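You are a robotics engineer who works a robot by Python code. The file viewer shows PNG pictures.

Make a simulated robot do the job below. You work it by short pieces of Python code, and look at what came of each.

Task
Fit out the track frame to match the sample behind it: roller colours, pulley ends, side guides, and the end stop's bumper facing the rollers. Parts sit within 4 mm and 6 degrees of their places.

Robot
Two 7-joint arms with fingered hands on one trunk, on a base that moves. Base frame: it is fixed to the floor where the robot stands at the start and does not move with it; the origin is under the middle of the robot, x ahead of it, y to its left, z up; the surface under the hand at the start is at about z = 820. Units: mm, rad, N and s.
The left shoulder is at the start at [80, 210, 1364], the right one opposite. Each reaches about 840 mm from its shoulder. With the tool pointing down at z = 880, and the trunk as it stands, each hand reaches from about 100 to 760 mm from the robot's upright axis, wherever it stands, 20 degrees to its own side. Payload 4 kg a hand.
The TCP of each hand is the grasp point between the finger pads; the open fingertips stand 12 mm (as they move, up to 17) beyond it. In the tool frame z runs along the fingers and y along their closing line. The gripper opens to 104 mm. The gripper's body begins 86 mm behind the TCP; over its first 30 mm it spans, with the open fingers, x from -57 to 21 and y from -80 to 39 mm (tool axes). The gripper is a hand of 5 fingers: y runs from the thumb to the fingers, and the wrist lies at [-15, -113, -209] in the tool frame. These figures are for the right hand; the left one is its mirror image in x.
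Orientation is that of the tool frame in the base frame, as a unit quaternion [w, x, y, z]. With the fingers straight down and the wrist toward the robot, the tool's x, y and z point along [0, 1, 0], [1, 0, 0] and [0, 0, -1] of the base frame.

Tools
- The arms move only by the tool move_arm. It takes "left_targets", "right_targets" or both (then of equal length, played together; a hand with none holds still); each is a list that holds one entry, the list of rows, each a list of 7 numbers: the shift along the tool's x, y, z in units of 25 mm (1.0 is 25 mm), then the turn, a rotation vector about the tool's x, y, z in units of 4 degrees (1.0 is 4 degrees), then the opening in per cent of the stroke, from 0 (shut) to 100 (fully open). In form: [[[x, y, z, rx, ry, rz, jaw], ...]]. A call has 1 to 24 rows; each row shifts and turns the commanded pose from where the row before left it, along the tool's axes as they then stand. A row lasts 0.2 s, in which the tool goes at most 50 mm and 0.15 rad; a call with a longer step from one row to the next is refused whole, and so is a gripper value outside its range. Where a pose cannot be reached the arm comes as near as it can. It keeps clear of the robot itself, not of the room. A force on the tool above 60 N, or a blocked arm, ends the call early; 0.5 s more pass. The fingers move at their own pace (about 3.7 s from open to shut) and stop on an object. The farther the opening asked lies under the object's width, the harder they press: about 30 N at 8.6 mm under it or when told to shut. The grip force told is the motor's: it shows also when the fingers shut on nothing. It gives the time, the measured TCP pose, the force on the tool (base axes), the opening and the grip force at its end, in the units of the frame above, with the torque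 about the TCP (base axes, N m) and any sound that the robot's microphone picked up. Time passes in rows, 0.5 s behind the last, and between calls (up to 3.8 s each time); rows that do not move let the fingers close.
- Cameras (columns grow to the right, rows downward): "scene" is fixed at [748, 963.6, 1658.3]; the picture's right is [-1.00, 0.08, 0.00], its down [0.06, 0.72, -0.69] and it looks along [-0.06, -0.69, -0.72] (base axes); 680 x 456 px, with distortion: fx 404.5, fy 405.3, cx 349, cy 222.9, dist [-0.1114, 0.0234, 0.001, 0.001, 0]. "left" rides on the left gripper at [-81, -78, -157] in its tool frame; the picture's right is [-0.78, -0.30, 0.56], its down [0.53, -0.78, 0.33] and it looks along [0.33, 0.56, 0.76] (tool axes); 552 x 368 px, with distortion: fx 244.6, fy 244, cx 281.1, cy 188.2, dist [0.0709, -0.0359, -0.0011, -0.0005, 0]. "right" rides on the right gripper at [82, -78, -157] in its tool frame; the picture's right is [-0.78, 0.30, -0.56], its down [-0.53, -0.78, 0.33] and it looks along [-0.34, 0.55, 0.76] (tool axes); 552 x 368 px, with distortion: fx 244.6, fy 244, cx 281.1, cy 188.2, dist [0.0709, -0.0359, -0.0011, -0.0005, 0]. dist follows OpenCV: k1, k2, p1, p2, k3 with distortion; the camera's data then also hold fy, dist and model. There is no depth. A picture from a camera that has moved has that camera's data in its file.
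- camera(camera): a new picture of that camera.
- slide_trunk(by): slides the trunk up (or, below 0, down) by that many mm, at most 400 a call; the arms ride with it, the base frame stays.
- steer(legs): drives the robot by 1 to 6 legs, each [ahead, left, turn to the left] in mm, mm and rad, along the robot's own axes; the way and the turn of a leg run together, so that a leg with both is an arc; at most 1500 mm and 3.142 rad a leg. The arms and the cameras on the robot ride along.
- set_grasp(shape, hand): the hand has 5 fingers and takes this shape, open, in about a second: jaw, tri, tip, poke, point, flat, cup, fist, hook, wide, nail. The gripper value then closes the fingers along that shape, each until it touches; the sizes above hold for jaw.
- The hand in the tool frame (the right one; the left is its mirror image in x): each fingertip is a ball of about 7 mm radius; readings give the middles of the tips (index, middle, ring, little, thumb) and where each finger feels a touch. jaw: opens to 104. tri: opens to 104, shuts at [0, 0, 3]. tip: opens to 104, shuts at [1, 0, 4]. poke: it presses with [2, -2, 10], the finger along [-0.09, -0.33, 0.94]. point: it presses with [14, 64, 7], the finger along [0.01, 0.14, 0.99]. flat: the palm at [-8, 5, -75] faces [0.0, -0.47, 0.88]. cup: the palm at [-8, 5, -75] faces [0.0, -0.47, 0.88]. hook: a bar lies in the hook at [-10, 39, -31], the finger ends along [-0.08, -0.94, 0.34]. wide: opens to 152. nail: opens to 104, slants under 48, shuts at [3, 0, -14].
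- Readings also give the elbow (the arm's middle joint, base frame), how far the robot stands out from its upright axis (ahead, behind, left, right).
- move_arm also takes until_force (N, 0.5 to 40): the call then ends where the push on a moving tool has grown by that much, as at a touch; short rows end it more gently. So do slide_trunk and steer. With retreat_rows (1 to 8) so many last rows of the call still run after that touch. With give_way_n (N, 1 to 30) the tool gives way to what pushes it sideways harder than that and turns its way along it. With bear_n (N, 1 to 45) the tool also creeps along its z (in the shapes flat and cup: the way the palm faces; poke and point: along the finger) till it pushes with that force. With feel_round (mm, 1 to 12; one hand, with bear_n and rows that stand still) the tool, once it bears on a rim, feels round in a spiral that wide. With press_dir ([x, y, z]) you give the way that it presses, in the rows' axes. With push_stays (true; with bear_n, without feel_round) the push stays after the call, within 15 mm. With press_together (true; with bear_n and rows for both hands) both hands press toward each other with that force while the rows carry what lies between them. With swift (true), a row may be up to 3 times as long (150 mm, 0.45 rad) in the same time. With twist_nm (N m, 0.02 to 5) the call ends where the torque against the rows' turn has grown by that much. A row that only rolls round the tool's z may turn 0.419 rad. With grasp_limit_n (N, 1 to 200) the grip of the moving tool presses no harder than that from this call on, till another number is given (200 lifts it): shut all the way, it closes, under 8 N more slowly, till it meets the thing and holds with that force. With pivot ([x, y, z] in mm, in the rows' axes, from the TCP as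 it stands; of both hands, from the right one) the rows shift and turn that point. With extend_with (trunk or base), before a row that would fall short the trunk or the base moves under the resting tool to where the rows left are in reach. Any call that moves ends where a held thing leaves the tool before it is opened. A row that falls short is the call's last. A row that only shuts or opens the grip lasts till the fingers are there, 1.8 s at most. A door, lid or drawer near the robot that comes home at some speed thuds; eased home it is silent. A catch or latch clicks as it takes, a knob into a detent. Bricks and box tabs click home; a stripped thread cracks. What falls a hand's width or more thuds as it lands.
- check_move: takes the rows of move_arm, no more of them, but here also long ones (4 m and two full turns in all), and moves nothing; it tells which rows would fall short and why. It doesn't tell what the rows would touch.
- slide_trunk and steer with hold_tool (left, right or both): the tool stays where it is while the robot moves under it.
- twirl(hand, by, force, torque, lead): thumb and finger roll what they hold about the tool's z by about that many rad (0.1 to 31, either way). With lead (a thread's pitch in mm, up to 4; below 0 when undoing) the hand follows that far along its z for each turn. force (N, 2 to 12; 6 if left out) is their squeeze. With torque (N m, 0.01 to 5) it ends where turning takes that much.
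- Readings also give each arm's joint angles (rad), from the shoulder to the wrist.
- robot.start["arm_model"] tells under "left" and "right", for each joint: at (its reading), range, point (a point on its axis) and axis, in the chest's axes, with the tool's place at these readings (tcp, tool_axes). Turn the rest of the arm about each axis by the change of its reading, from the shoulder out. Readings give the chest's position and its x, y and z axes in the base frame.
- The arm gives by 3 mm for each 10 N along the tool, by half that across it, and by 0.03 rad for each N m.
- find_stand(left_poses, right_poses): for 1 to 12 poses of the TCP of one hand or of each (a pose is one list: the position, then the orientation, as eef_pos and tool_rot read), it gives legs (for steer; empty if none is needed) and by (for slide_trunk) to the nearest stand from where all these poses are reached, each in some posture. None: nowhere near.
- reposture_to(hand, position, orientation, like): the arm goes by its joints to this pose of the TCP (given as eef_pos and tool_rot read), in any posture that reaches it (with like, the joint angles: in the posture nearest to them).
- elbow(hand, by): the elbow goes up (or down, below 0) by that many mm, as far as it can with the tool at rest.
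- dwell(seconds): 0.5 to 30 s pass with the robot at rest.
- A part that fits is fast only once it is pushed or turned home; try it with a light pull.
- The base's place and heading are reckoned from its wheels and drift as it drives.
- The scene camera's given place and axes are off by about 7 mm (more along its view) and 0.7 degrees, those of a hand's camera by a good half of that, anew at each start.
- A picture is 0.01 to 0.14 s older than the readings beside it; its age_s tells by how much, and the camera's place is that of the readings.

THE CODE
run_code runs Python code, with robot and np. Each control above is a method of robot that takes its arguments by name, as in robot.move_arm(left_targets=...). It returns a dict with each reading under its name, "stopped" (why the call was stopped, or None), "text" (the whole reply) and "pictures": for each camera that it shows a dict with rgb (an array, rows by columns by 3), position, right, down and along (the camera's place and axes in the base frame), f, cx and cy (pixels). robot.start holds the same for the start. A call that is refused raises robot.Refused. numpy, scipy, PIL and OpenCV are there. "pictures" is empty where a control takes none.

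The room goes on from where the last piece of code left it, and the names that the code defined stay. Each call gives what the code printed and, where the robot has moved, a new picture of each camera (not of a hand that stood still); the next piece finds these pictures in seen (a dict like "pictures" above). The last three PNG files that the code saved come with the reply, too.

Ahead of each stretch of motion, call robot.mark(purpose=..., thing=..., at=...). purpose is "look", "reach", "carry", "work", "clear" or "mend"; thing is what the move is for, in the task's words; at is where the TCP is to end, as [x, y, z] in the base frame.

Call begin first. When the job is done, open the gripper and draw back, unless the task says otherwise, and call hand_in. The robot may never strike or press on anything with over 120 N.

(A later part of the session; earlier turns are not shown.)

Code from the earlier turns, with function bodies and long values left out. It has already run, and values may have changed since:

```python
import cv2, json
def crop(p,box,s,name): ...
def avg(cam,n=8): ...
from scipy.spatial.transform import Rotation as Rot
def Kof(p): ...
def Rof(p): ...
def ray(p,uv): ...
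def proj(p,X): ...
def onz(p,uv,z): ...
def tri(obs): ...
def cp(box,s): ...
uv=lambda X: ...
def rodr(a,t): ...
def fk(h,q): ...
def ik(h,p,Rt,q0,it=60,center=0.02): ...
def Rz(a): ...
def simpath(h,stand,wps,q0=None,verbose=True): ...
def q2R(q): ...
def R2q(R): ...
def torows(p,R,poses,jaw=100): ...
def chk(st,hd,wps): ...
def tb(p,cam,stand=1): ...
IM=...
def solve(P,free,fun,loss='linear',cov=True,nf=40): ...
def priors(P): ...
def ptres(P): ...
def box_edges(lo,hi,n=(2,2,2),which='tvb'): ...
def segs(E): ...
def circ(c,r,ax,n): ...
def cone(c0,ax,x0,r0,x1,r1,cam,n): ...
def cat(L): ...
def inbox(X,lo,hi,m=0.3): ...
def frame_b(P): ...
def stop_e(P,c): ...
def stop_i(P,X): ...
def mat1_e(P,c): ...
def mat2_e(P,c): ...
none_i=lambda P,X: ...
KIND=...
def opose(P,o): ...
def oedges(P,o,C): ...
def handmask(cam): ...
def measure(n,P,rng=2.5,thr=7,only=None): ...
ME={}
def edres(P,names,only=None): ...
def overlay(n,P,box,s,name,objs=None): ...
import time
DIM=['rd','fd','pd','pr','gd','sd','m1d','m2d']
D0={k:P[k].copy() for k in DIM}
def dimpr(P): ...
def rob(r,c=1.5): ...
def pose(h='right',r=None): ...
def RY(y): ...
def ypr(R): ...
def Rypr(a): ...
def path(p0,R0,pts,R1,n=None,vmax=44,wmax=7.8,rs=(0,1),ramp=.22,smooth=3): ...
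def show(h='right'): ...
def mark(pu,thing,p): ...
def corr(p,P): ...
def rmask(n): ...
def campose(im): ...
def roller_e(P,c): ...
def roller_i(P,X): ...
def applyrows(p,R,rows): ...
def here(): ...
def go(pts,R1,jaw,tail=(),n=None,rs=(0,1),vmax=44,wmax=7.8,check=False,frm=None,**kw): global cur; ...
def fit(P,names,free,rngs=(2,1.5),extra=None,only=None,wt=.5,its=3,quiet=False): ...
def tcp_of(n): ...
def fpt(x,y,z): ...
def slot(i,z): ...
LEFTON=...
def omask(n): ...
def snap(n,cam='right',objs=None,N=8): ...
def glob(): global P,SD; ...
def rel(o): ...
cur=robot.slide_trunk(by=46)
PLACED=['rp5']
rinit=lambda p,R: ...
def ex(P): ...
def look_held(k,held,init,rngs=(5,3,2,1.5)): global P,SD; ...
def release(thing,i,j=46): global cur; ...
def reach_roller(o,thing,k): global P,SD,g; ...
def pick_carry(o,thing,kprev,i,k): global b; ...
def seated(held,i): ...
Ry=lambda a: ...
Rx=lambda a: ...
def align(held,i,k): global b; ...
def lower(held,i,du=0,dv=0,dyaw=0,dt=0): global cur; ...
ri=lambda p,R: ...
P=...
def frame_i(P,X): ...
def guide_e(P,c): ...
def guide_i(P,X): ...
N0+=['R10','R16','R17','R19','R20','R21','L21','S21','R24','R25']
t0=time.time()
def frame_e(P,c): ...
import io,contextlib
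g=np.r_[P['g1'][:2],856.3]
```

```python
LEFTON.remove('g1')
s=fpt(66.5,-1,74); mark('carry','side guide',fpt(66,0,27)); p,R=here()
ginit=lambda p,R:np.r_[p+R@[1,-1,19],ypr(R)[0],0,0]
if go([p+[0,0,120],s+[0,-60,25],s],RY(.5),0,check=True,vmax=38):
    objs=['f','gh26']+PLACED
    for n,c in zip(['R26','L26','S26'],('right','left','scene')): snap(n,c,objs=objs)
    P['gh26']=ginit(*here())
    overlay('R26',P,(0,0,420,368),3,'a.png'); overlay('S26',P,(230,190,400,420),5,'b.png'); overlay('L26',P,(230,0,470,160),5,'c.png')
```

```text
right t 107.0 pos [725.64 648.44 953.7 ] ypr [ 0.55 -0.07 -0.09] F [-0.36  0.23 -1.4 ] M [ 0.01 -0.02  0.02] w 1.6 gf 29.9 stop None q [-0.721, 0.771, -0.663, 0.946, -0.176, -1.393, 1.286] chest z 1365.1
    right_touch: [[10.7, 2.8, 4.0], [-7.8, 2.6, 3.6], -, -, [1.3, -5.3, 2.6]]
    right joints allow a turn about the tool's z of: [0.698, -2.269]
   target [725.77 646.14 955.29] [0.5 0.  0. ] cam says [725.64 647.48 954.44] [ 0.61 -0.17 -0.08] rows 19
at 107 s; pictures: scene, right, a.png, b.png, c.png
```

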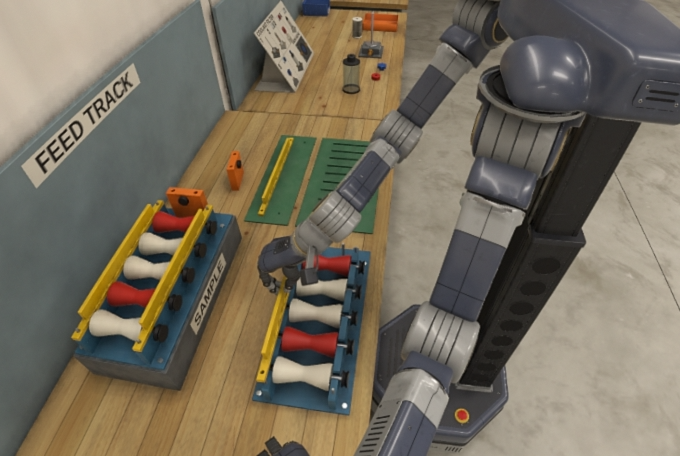

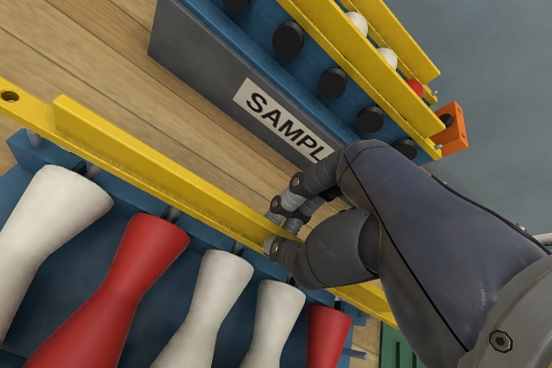

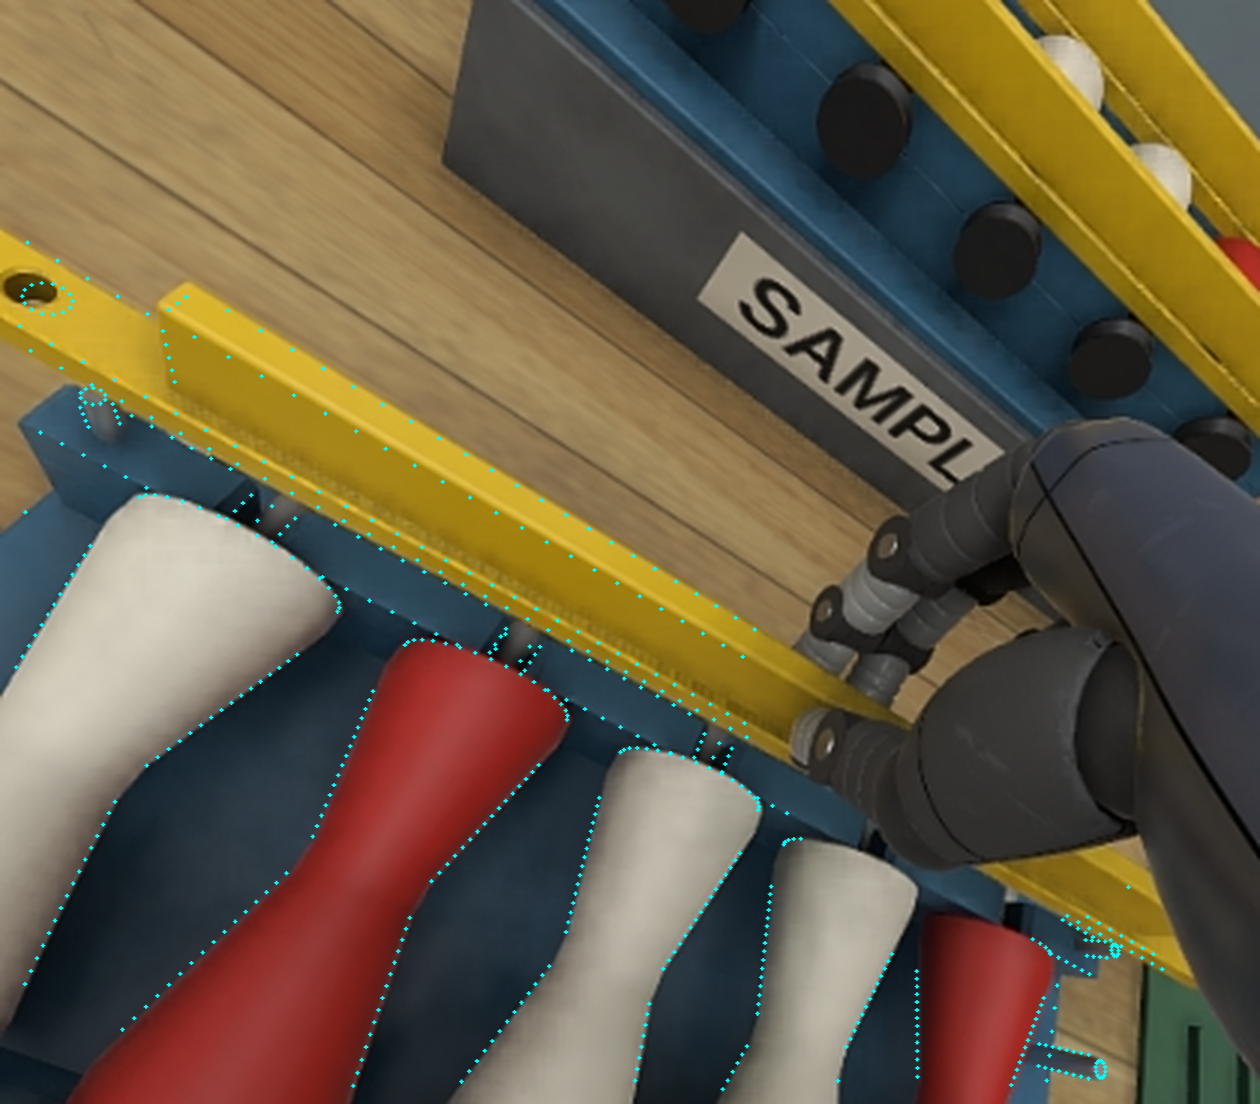

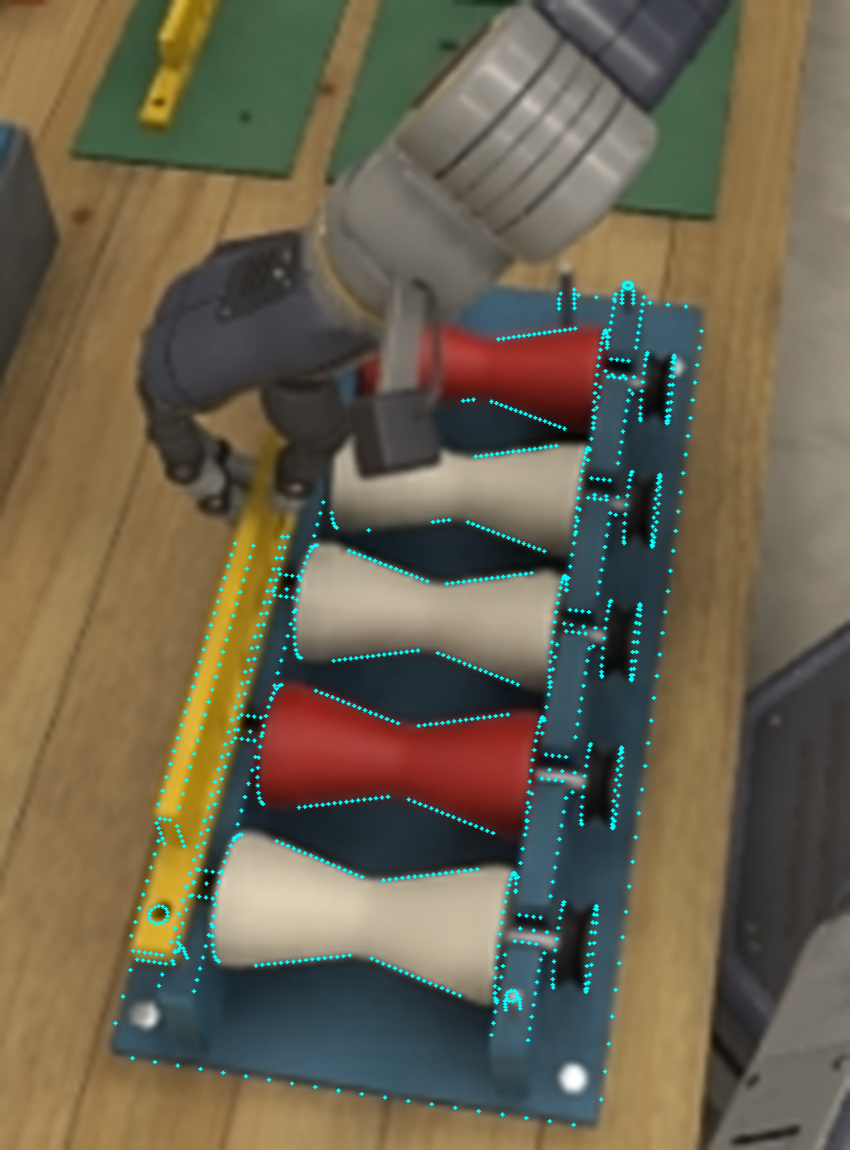

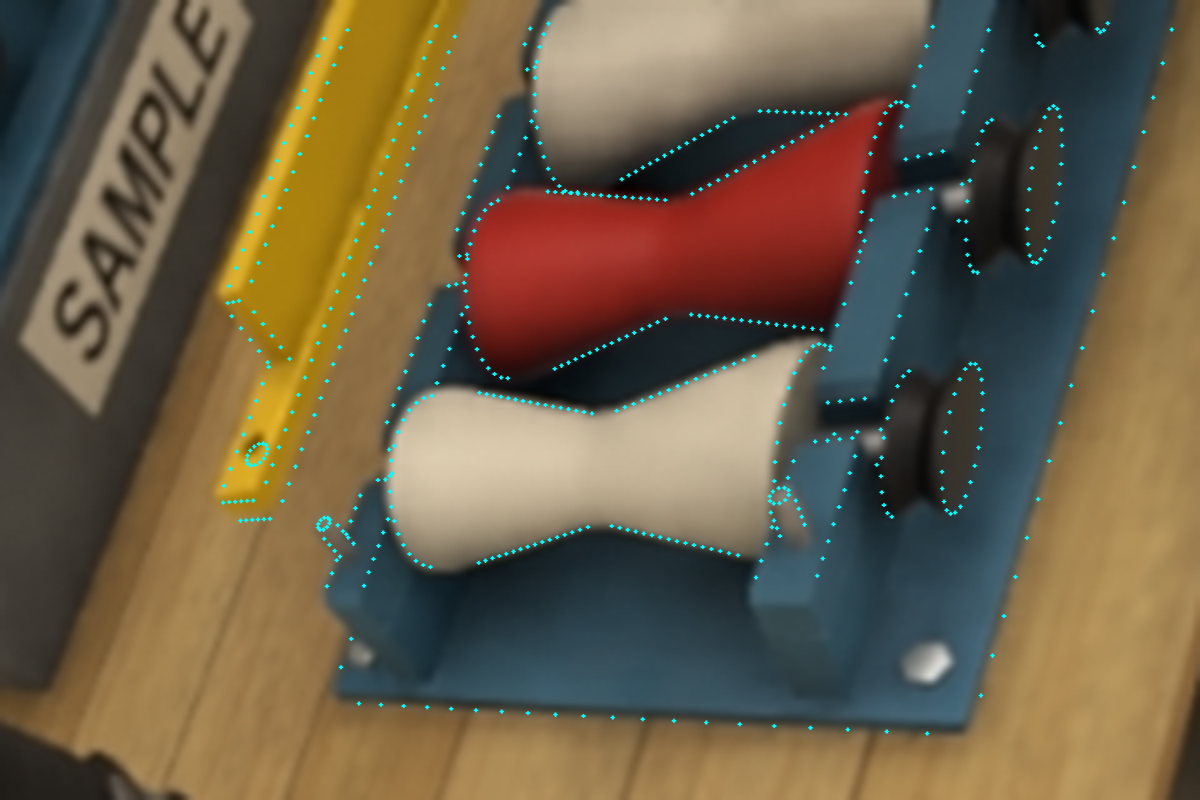

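```python
def frame_e(P,c):
    g,w,pit,sw,L,pv,ph,sv,su,sh,h=P['fd']; pu,p0,p1,pt=P['pd']; r1_,r2_,ch,t1,t2,pg=P['pr']; S=[]
    for s in(-1,1):
        ys=[-L+ch]+[i*pit+d*(sw/2+ch) for i in range(-2,3) for d in(-1,1)]+[L-ch]; x0,x1=s*g-w/2,s*g+w/2
        for i in range(6): S+=[((x,ys[2*i],0),(x,ys[2*i+1],0),8) for x in(x0,x1)]
        S+=[((x0,i*pit+d*sw/2,-ch),(x1,i*pit+d*sw/2,-ch),4) for i in range(-2,3) for d in(-1,1)]
    zz=lambda out:-h-pt*out
    S+=[((-pu,p0,zz(c[0]<-100)),(-pu,p1,zz(c[0]<-100)),36),((pu,p0,zz(c[0]>100)),(pu,p1,zz(c[0]>100)),36),((-pu,p0,zz(c[1]<-225)),(pu,p0,zz(c[1]<-225)),20),((-pu,p1,zz(c[1]>195)),(pu,p1,zz(c[1]>195)),20)]
    E=[segs(S)]
    for s in(-1,1):
        E+=[cone((s*su,sv,0),2,-h+8,r2_,sh-2,r2_,c,8),circ((s*su,sv,sh),t2,2,12)]
        for t in(-1,1): E+=[cone((s*pg,t*pv,0),2,2,r1_,ph-1,r1_,c,6),circ((s*pg,t*pv,ph),t1,2,12)]
    return cat(E)
KIND['f']=(frame_e,frame_i); P['pr']=np.r_[P['pr'],65.7]; D0['pr']=P['pr'].copy()
GM=np.zeros((368,552),np.uint8)
cv2.fillPoly(GM,[np.array([(263,212),(280,188),(300,165),(345,140),(385,136),(440,178),(552,225),(552,368),(418,368),(398,325),(380,281),(355,283),(325,288),(305,291),(285,275),(262,250),(263,238),(275,234),(297,238),(280,222)],np.int32)],1)
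GM=cv2.dilate(GM,np.ones((7,7)))>0
IM['R26']['mask']=GM
P,SD=fit(P,['R26','L26'],['e_R26','e_L26'],rngs=(3,2),only=['f']+PLACED)
def holes(o,side):
    t,R=opose(P,o); tf,Rf=opose(P,'f')
    return np.array([Rf.T@(t+R@[0,s*175,-8.2]-tf)-[side*P['pr'][5],s*175,0] for s in(1,-1)])
hp=cp((0,0),3)(30,289)
def exh(n,o,hp): return lambda P:np.r_[ex(P),(proj(corr(IM[n],P),opose(P,o)[0]+opose(P,o)[1]@[0,175,-.4])[0]-hp)/.1]
P,SD=fit(P,['R26','L26','S26'],['gh26'],rngs=(2,2),extra=exh('R26','gh26',hp))
N0+=['R26','L26','S26']
with contextlib.redirect_stdout(io.StringIO()): glob()
for k in['f','Zf','c_right']+DIM: print(k,P[k])
print(rel('gh26'),holes('gh26',1)); b=tcp_of('R26'); print(b[0],ypr(b[1]),b[1].T@(P['gh26'][:3]-b[0]))
overlay('R26',P,(0,60,200,230),6,'a.png'); overlay('R26',P,(220,190,420,368),6,'b.png')
```

```text
{'R26': (0.18, 494), 'L26': (0.15, 496)}
{'R26': (0.17, 665), 'L26': (0.17, 630), 'S26': (0.19, 1094)}
f [659.21 646.48   0.49]
Zf 881.5403004282882
c_right [ 0.5  -1.92  1.9  -0.26  0.04  0.26]
rd [56.42 25.02 14.62  2.09  4.   78.   77.91 90.85 16.5  12.29]
fd [  65.1    14.04   70.04   10.87  191.    175.11   18.37 -205.37   30.01   -9.08   52.84]
pd [ 100.05 -224.44  194.99    5.23]
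pr [ 2.85  3.96  2.43  2.05  2.85 66.06]
gd [  7.58 189.87   8.33   3.83 149.55  25.91 175.12   3.44]
sd [44.9  11.14 83.02 30.02  4.3  16.45 12.43  8.74]
m1d [110.05 215.18]
m2d [ 65.68 216.33]
[64.67  2.51 53.1   0.61  1.45  2.8 ] [[-3.56  2.65 49.33]
 [-0.02  2.78 40.49]]
[725.54 647.8  954.13] [ 0.61 -0.18 -0.05] [ 1.82 -1.68 19.48]
at 107 s; pictures: a.png, b.png
```

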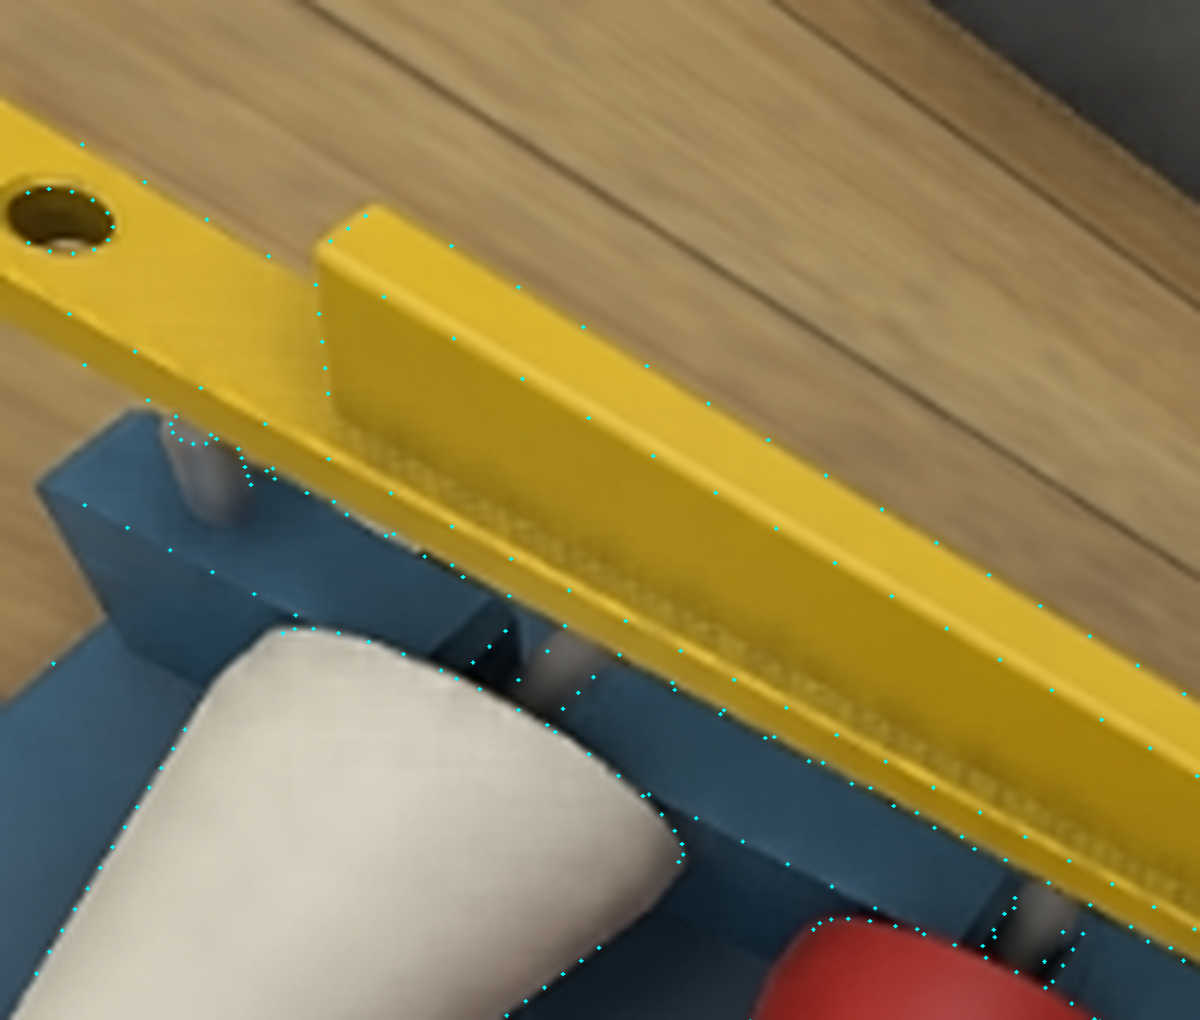

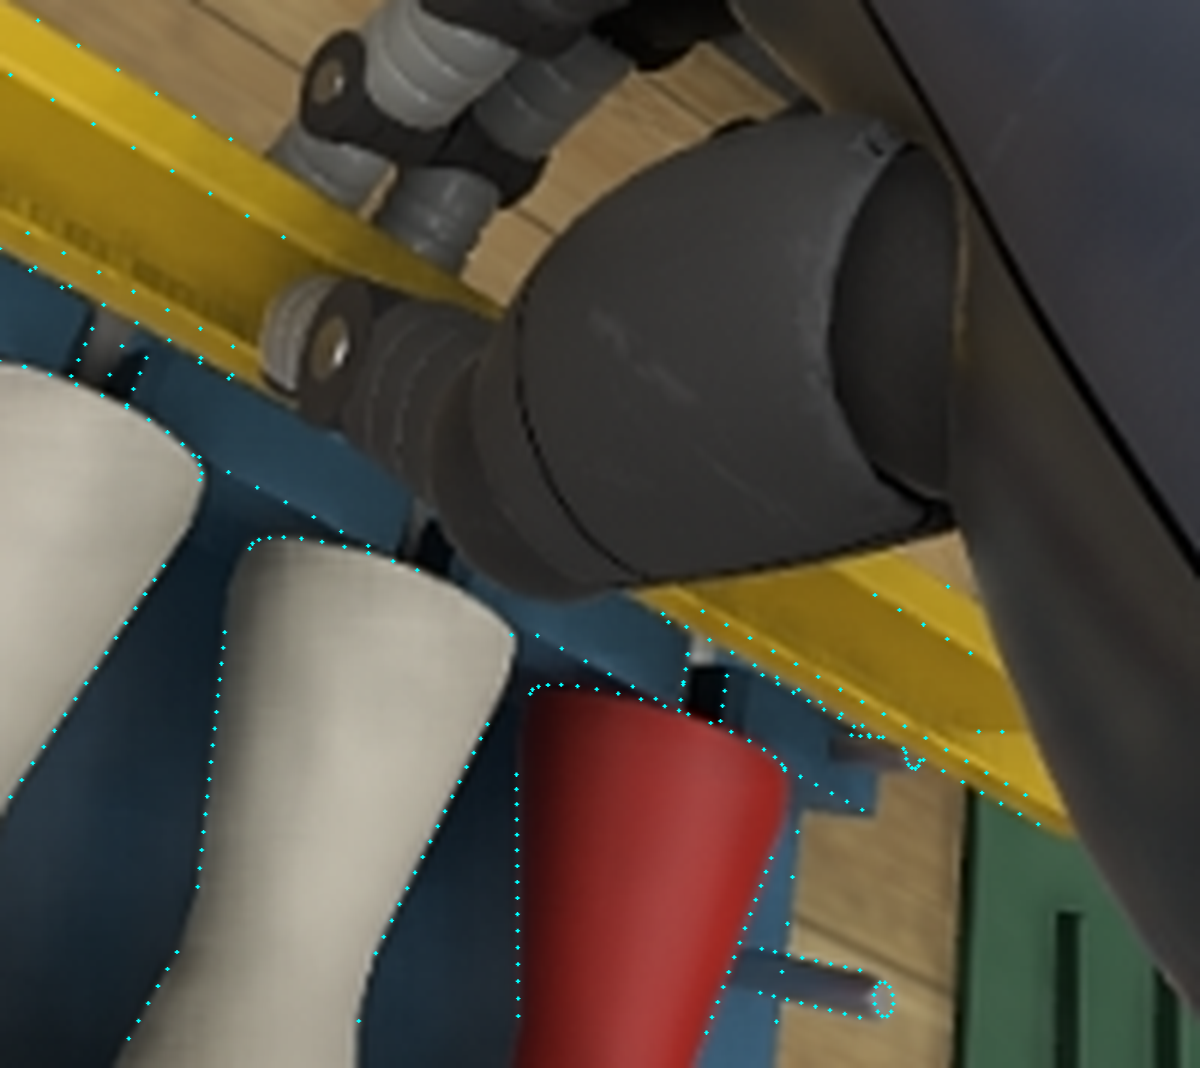

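```python
def move_obj(o,ntcp,side,left,ang,n=3,jaw=0,gain=1,**kw):
    # bring the guide's left hole (underside) to 'left' (relative to the pin's foot) with angles ang
    t,Ro=opose(P,o); tf,Rf=opose(P,'f'); pt,Rt=tcp_of(ntcp)
    Rn=Rf@Rz(ang[0])@Rot.from_rotvec(np.radians([ang[1],ang[2],0])).as_matrix()
    tn=tf+Rf@(np.array([side*P['pr'][5],175,0])+left)-Rn@[0,175,-8.2]
    D=Rn@Ro.T; pn=tn+D@(pt-t); print('shift',pn-pt,'turn',np.degrees(Rot.from_matrix(D).as_rotvec()))
    global INH; INH=(Rt.T@(t-pt),Rt.T@Ro)
    return go([pn],D@Rt,jaw,n=n,frm=(pt,Rt),**kw)
def inh_init(p,R):
    t=p+R@INH[0]; Ro=R@INH[1]; y=np.degrees(np.arctan2(Ro[1,0]-Ro[0,1],Ro[0,0]+Ro[1,1]))
    return np.r_[t,y,np.degrees(Rot.from_matrix(Rz(-y)@Ro).as_rotvec())[:2]]
def look_guide(k,side,pics=True):
    global P,SD
    held='gh%d'%k; objs=['f',held]+PLACED; ns=['R%d'%k,'L%d'%k,'S%d'%k]
    for n,c in zip(ns,('right','left','scene')): snap(n,c,objs=objs)
    IM[ns[0]]['mask']=GM
    P[held]=inh_init(*here())
    P,SD=fit(P,ns[:2],['e_'+n for n in ns[:2]],rngs=(4,2),only=['f']+PLACED,quiet=True)
    P[held]=inh_init(*tcp_of(ns[0])); print('expected',holes(held,side).ravel())
    P,SD=fit(P,ns,[held],rngs=(4,3,2),only=[held],quiet=True)
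    P,SD=fit(P,ns,['e_'+n for n in ns[:2]]+[held],rngs=(2,1.5,1.2))
    b=tcp_of(ns[0]); print('rel',rel(held),'sd',SD[held],'\nholes',holes(held,side).ravel(),'tcp',b[0],ypr(b[1]),'in tool',b[1].T@(P[held][:3]-b[0]),'res',[round(float(np.median(abs(edres(P,[n],[held]))))*.4,2) for n in ns])
    if pics:
        overlay(ns[0],P,(0,60,420,368),3,'a.png',[held]); overlay(ns[1],P,(250,0,450,160),5,'c.png',[held])
move_obj('gh26','R26',1,[0,0,22],(0,-1.2,.8),n=4,until_force=4); look_guide(27,1)
```

```text
shift [  0.84  -1.41 -19.13] turn [-2.62 -2.04 -0.58]
right t 108.2 pos [726.12 646.19 936.6 ] ypr [ 0.14 -2.78 -2.17] F [ 0.33 -1.06 -1.  ] M [ 0.01  0.   -0.02] w 1.6 gf 30.3 stop None q [-0.757, 0.78, -0.682, 0.857, -0.215, -1.368, 1.33] chest z 1365.0
    right_touch: [[10.6, 2.9, 3.7], [-8.7, 3.1, 3.4], -, -, [1.0, -5.1, 2.7]]
    right joints allow a turn about the tool's z of: [0.524, -2.094]
   target [726.37 646.4  935.  ] [ 0.03 -2.81 -2.08] cam says [726.96 647.79 935.95] [ 0.18 -2.87 -1.97] rows 4
expected [-0.11 -0.08 22.21  0.82  0.01 30.  ]
{'R27': (0.13, 549), 'L27': (0.14, 608), 'S27': (0.18, 966)}
rel [66.42  0.07 34.52  0.16 -1.3   0.88] sd [0.22 0.16 0.49 0.09 0.19 0.22] 
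holes [-0.27 -0.16 22.34  0.76 -0.07 30.29] tcp [726.69 646.38 935.49] [ 0.18 -2.9  -1.98] in tool [ 1.72 -1.72 19.33] res [0.13, 0.18, 0.16]
at 108 s; pictures: scene, right, a.png, c.png
```

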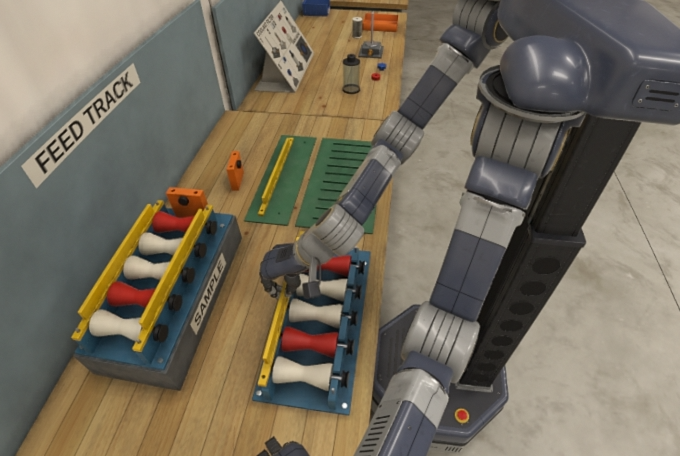

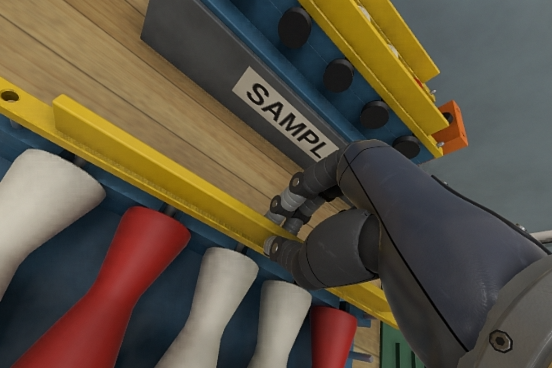

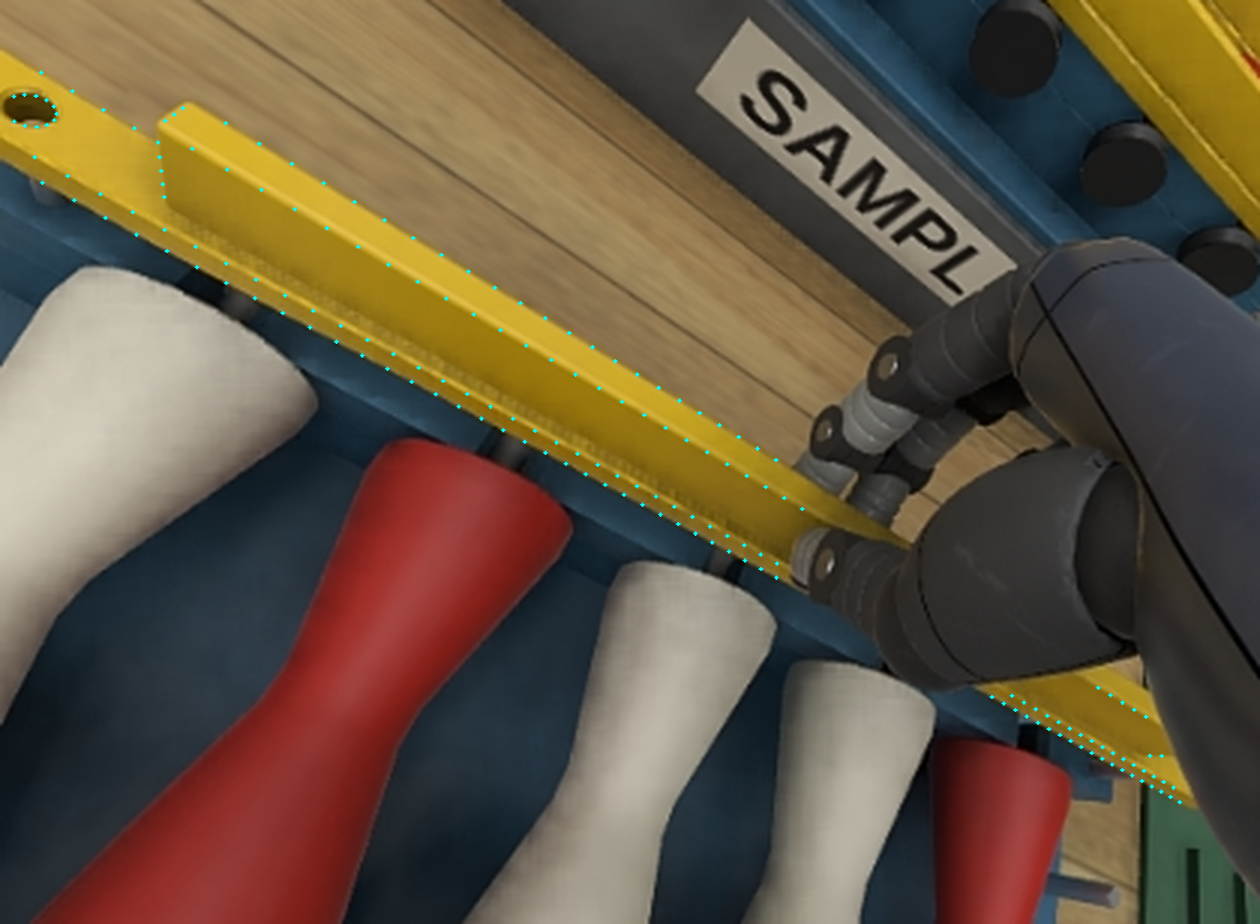

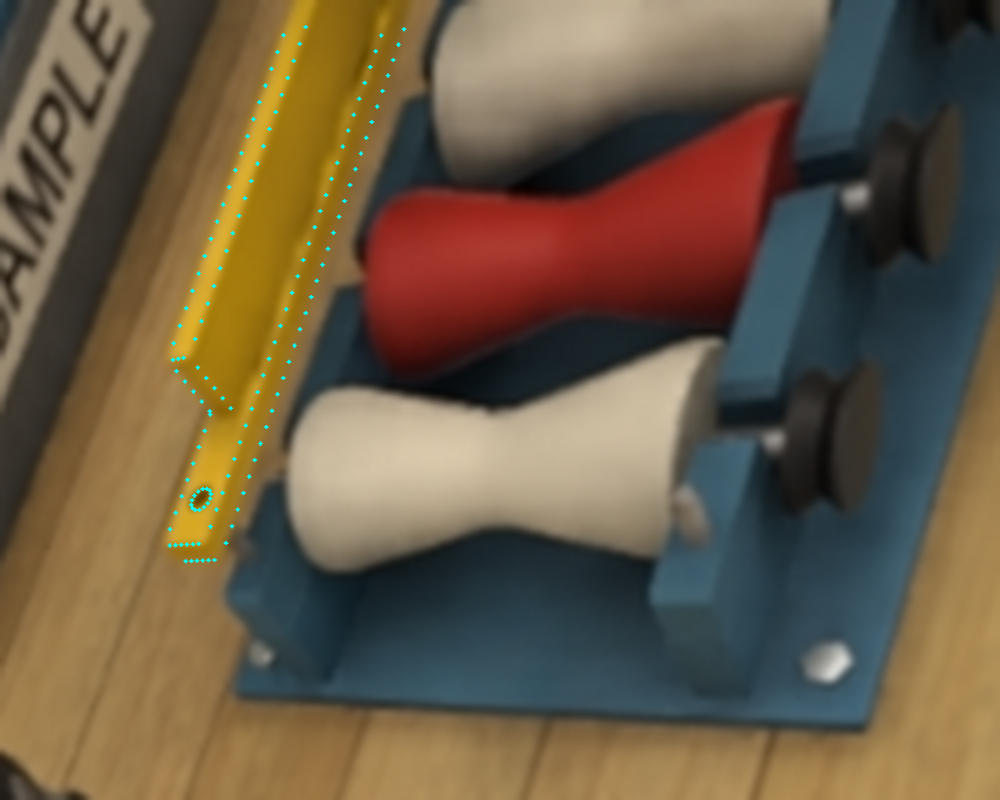

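```python
p,R=here(); go([p+[0,0,-16.5]],Rz(-.1)@R,0,n=6,frm=(p,R),until_force=4); look_guide(28,1)
```

```text
right t 109.7 pos [727.66 646.62 920.  ] ypr [ 0.23 -2.64 -1.99] F [-0.64 -0.85 -1.2 ] M [0.01 0.01 0.01] w 1.6 gf 30.4 stop None q [-0.77, 0.773, -0.682, 0.808, -0.222, -1.323, 1.356] chest z 1365.1
    right_touch: [[10.5, 3.2, 3.9], [-7.4, 3.8, 2.5], -, -, [0.7, -5.6, 3.9]]
    right joints allow a turn about the tool's z of: [0.524, -2.094]
   target [726.54 646.99 919.78] [ 0.06 -2.83 -2.07] cam says [725.97 645.59 919.85] [ 0.15 -2.94 -2.03] rows 6
expected [ 0.09 -0.62  6.02  0.61 -0.54 13.66]
{'R28': (0.12, 502), 'L28': (0.17, 591), 'S28': (0.2, 936)}
rel [66.59 -0.48 17.77  0.03 -1.12  0.99] sd [0.22 0.16 0.49 0.09 0.19 0.23] 
holes [ 0.28 -0.68  6.16  0.5  -0.61 13.  ] tcp [726.65 645.8  919.2 ] [ 0.1  -2.85 -2.07] in tool [ 1.76 -1.57 19.78] res [0.1, 0.23, 0.22]
at 110 s; pictures: scene, right, a.png, c.png
```

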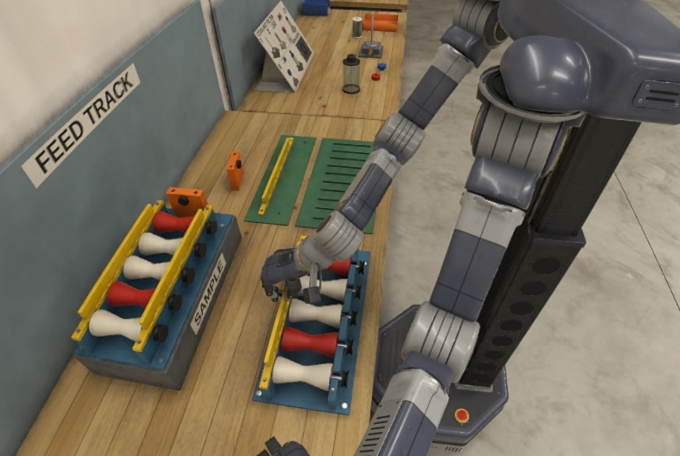

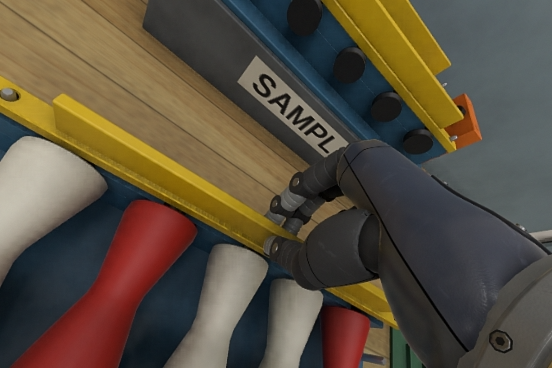

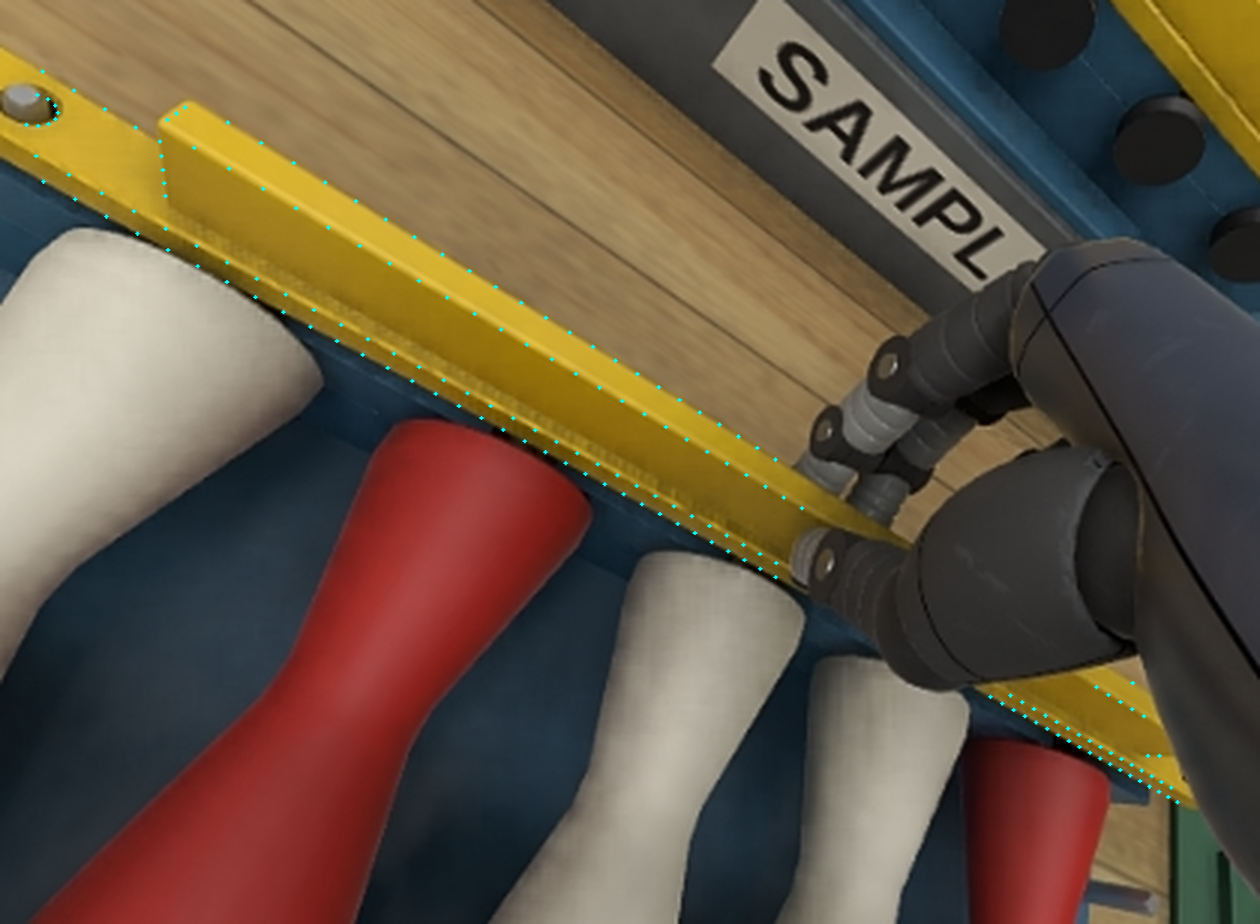

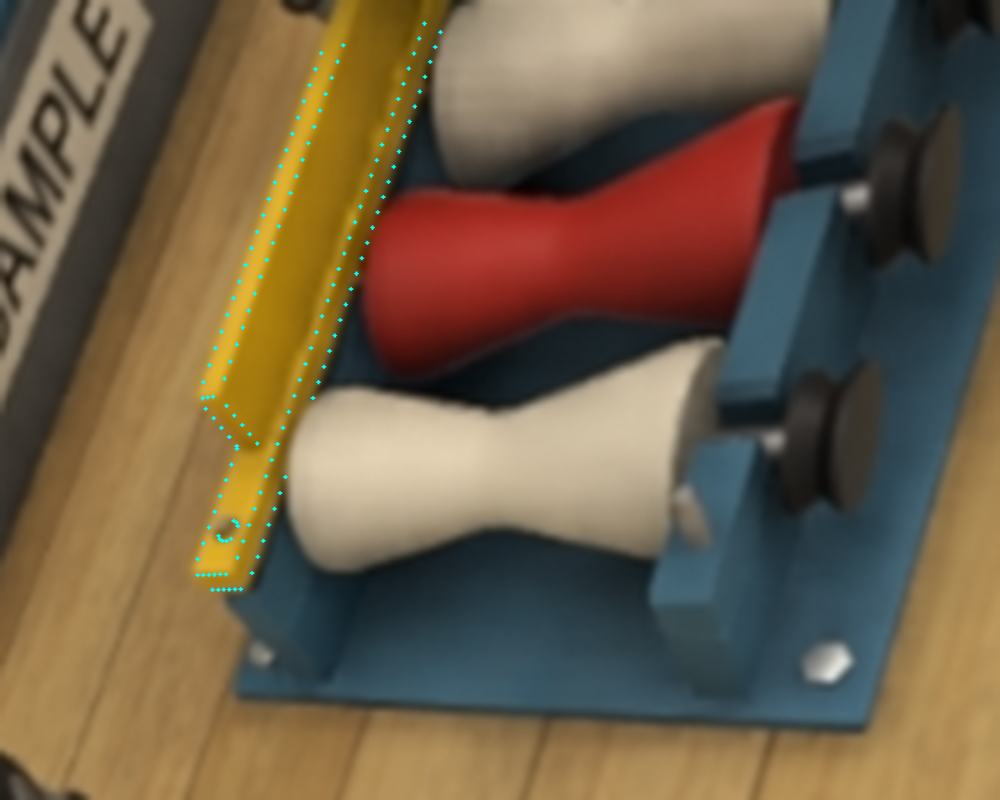

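```python
mark('work','side guide',fpt(67,-1,27))
move_obj('gh28','R28',1,[.3,-.5,-1.6],(0.03,0,.5),n=5,until_force=7); look_guide(29,1,pics=False)
```

```text
shift [ -0.24  -0.41 -11.19] turn [ 1.12 -0.48 -0.  ]
right t 111.6 pos [726.65 647.53 909.4 ] ypr [-0.18 -1.63 -2.37] F [-0.18  2.31  0.4 ] M [0.07 0.01 0.1 ] w 1.6 gf 30.4 stop stopped in row 5 (right hand): the force on the tool changed by as much as was asked; the commanded pose now lies on the row's line, as far along as the tool got q [-0.768, 0.757, -0.682, 0.801, -0.232, -1.293, 1.382] chest z 1365.0
    right_touch: [[9.3, 3.6, 3.8], [-10.3, 3.9, 3.0], -, -, [-0.1, -5.1, 3.3]]
    right joints allow a turn about the tool's z of: [0.524, -2.094]
    stopped in row 5 (right hand): the force on the tool changed by as much as was asked; the commanded pose now lies on the row's line, as far along as the tool got
   target [726.41 645.39 908.01] [ 0.07 -1.73 -2.56] cam says [726.88 646.09 910.38] [-0.11 -1.75 -2.28] rows 5
expected [ 1.19  0.27  1.22 -0.46  0.28  1.  ]
{'R29': (0.14, 456), 'L29': (0.15, 572), 'S29': (0.19, 919)}
rel [66.29 -0.66  9.36 -0.11  0.08  1.74] sd [0.22 0.16 0.49 0.09 0.19 0.25] 
holes [ 0.31 -0.64  1.4  -0.35 -0.64  0.93] tcp [726.51 646.14 910.75] [-0.23 -1.7  -2.26] in tool [ 0.83 -1.8  19.78] res [0.12, 0.13, 0.21]
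at 112 s; pictures: scene, right
```

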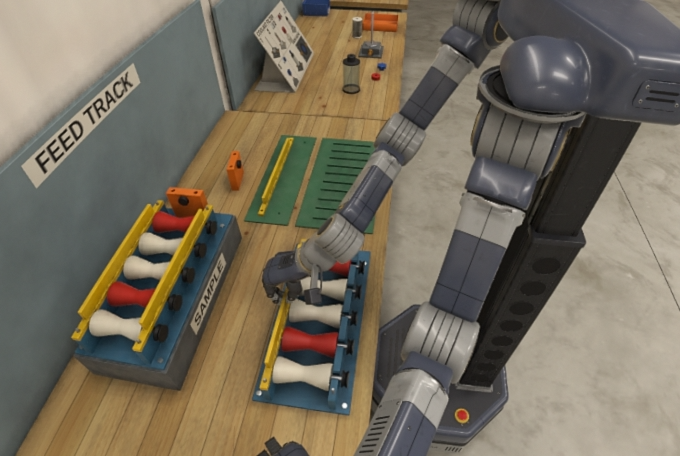

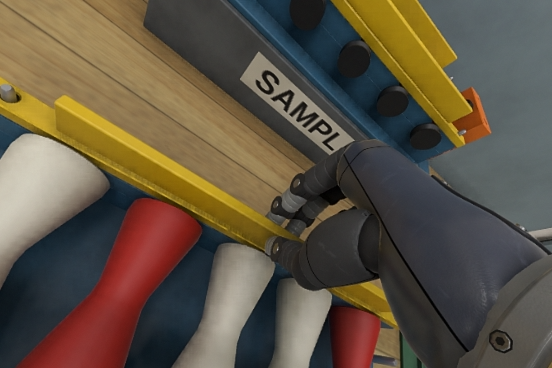

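```python
mark('clear','side guide',here()[0])
cur=robot.move_arm(right_targets=[[[0,0,0,0,0,0,22]]]); show()
P['gp1']=np.r_[fpt(66,0,8.5),.5,0,0]; PLACED.append('gp1')
g=np.r_[P['g2'][:2],856.3]; mark('reach','side guide',g); p,R=here()
if go([p+[0,0,55],g+[0,0,90],g+[0,0,40]],RY(.5),26,check=True):
    snap('R30',objs=LEFTON+PLACED); P,SD=fit(P,['R30'],['e_R30'],rngs=(5,2.5,1.5)); b=tcp_of('R30'); print(b[0],ypr(b[1]),P['e_R30'],cur['right_fingertips'])
    snap('S30','scene',objs=['f']+PLACED); snap('L30','left',objs=['f']+PLACED)
    P,SD=fit(P,['S30','L30'],['e_L30','gp1'],rngs=(3,2,1.5)); print(rel('gp1'),holes('gp1',1))
    crop(IM['S30'],(230,220,400,425),6,'a.png')
```

```text
right t 113.1 pos [726.83 645.22 910.6 ] ypr [-0.43 -1.81 -2.22] F [0.31 0.47 0.3 ] M [-0.03 -0.05 -0.01] w 22.9 gf 0.1 stop None q [-0.768, 0.759, -0.682, 0.798, -0.232, -1.295, 1.384] chest z 1365.1
    left_mean force: [0.08, 0.27, -0.03]
    right_mean force: [0.18, 0.61, -0.1]
    right joints allow a turn about the tool's z of: [0.524, -2.094]
right t 116.9 pos [889.72 148.73 897.1 ] ypr [ 0.64  0.11 -0.23] F [ 0.24 -0.15  0.  ] M [ 0.    0.03 -0.01] w 26.3 gf 0.1 stop None q [0.447, 0.482, -0.368, 1.107, 0.265, -0.911, -0.157] chest z 1363.7
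    right joints allow a turn about the tool's z of: [1.745, -1.222]
   target [888.26 147.06 896.3 ] [0.5 0.  0. ] cam says [889.32 147.99 897.85] [ 0.66  0.06 -0.39] rows 16
{'R30': (0.09, 356)}
[889.21 148.84 896.25] [ 0.62  0.14 -0.26] [ 0.29  0.69 -1.32  0.08  0.13 -0.04] [[8.7, 20.0, 3.8], [-9.1, 19.5, 4.0], [-25.3, -7.3, -55.5], [-37.6, -8.3, -62.5], [0.0, -22.0, 3.0]]
{'S30': (0.2, 1426), 'L30': (0.15, 602)}
[65.75 -0.79  9.79 -0.03 -0.13  0.57] [[-0.3  -0.81  1.19]
 [-0.47 -0.81  1.98]]
at 117 s; pictures: scene, right, a.png
```

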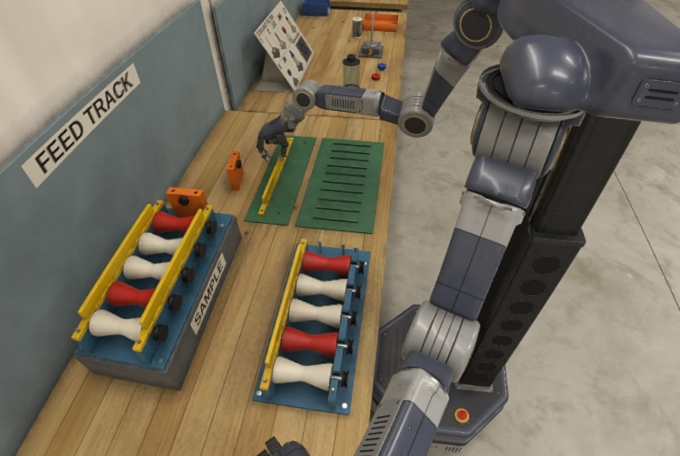

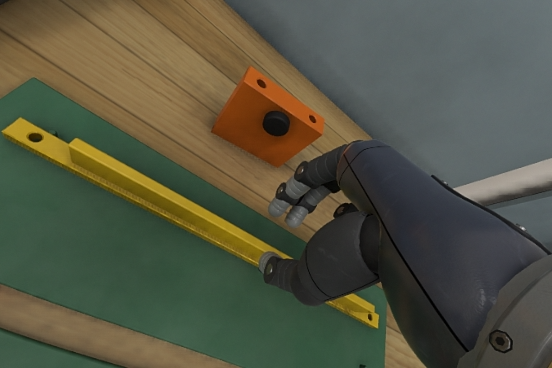

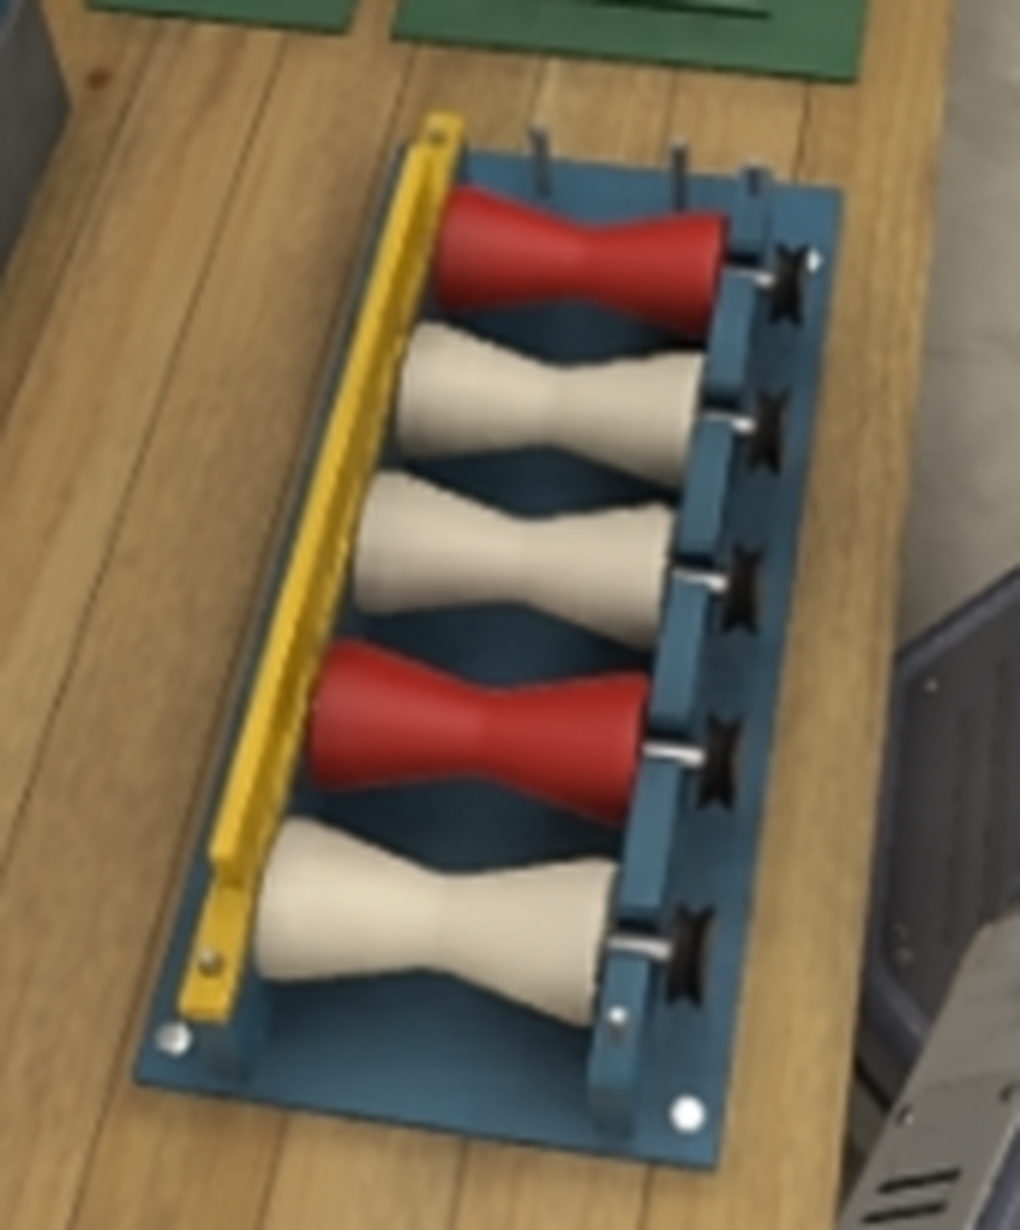

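```python
go([g+[0,0,22],g],RY(.5),24,tail=(0,0),n=4,frm=tcp_of('R30'),grasp_limit_n=30)
if cur['right_gripper_force']>20 and 'right_touch' in cur['text']:
    LEFTON.remove('g2')
    s=fpt(-65,-1,72); mark('carry','side guide',fpt(-65,0,27)); p,R=here()
    if go([p+[0,0,135],s+[15,-50,34],s],Rypr([.3,-2,-2]),0,check=True,vmax=38,rs=(.2,.9)):
        t,Ro=opose(P,'gh26'); pt,Rt=tcp_of('R26'); INH=(Rt.T@(t-pt),Rt.T@Ro)
        look_guide(31,-1); overlay('S31',P,(270,200,400,420),5,'b.png',['gh31'])
```

```text
right t 119.9 pos [888.26 146.48 856.2 ] ypr [ 0.55 -0.02  0.16] F [-0.15 -0.24  0.6 ] M [ 0.01 -0.01 -0.04] w 0.1 gf 30.1 stop None q [0.433, 0.487, -0.367, 0.965, 0.284, -0.789, -0.188] chest z 1363.6
    left_mean force: [0.0, -0.07, 0.08]
    right_mean force: [-0.2, 0.11, 0.54]
    right_touch: [[9.6, 1.4, 5.1], [-8.9, 1.1, 3.4], -, -, [0.1, -6.6, 3.2]]
    right joints allow a turn about the tool's z of: [1.571, -1.047]
   target [888.26 147.06 856.3 ] [0.5 0.  0. ] cam says [887.65 146.28 856.75] [ 0.58 -0.15  0.19] rows 6
right t 124.8 pos [594.29 644.95 952.7 ] ypr [ 0.3  -2.07 -2.02] F [ 0.36 -0.23 -1.2 ] M [ 0.02 -0.03  0.03] w 0.1 gf 30.1 stop None q [-0.85, 0.63, -0.801, 1.203, -0.25, -1.677, 1.503] chest z 1364.0
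    right_touch: [[10.0, 0.4, 5.7], [-9.3, 0.7, 2.9], -, -, [1.2, -7.5, 2.7]]
    right joints allow a turn about the tool's z of: [1.222, -3.142]
   target [594.22 644.92 953.54] [ 0.3 -2.  -2. ] cam says [595.2  643.91 954.32] [ 0.34 -2.06 -2.12] rows 21
expected [-0.81 -1.44 41.7   1.54 -1.42 44.83]
{'R31': (0.14, 801), 'L31': (0.15, 565), 'S31': (0.21, 1133)}
rel [-66.7   -0.26  54.96   0.42  -2.39   1.55] sd [0.26 0.25 0.63 0.11 0.22 0.4 ] 
holes [-2.24 -0.76 39.47  0.52 -0.44 54.08] tcp [594.62 643.47 952.56] [ 0.39 -2.1  -2.01] in tool [ 2.78 -2.65 15.88] res [0.31, 0.24, 0.44]
at 125 s; pictures: scene, right, a.png, c.png, b.png
```

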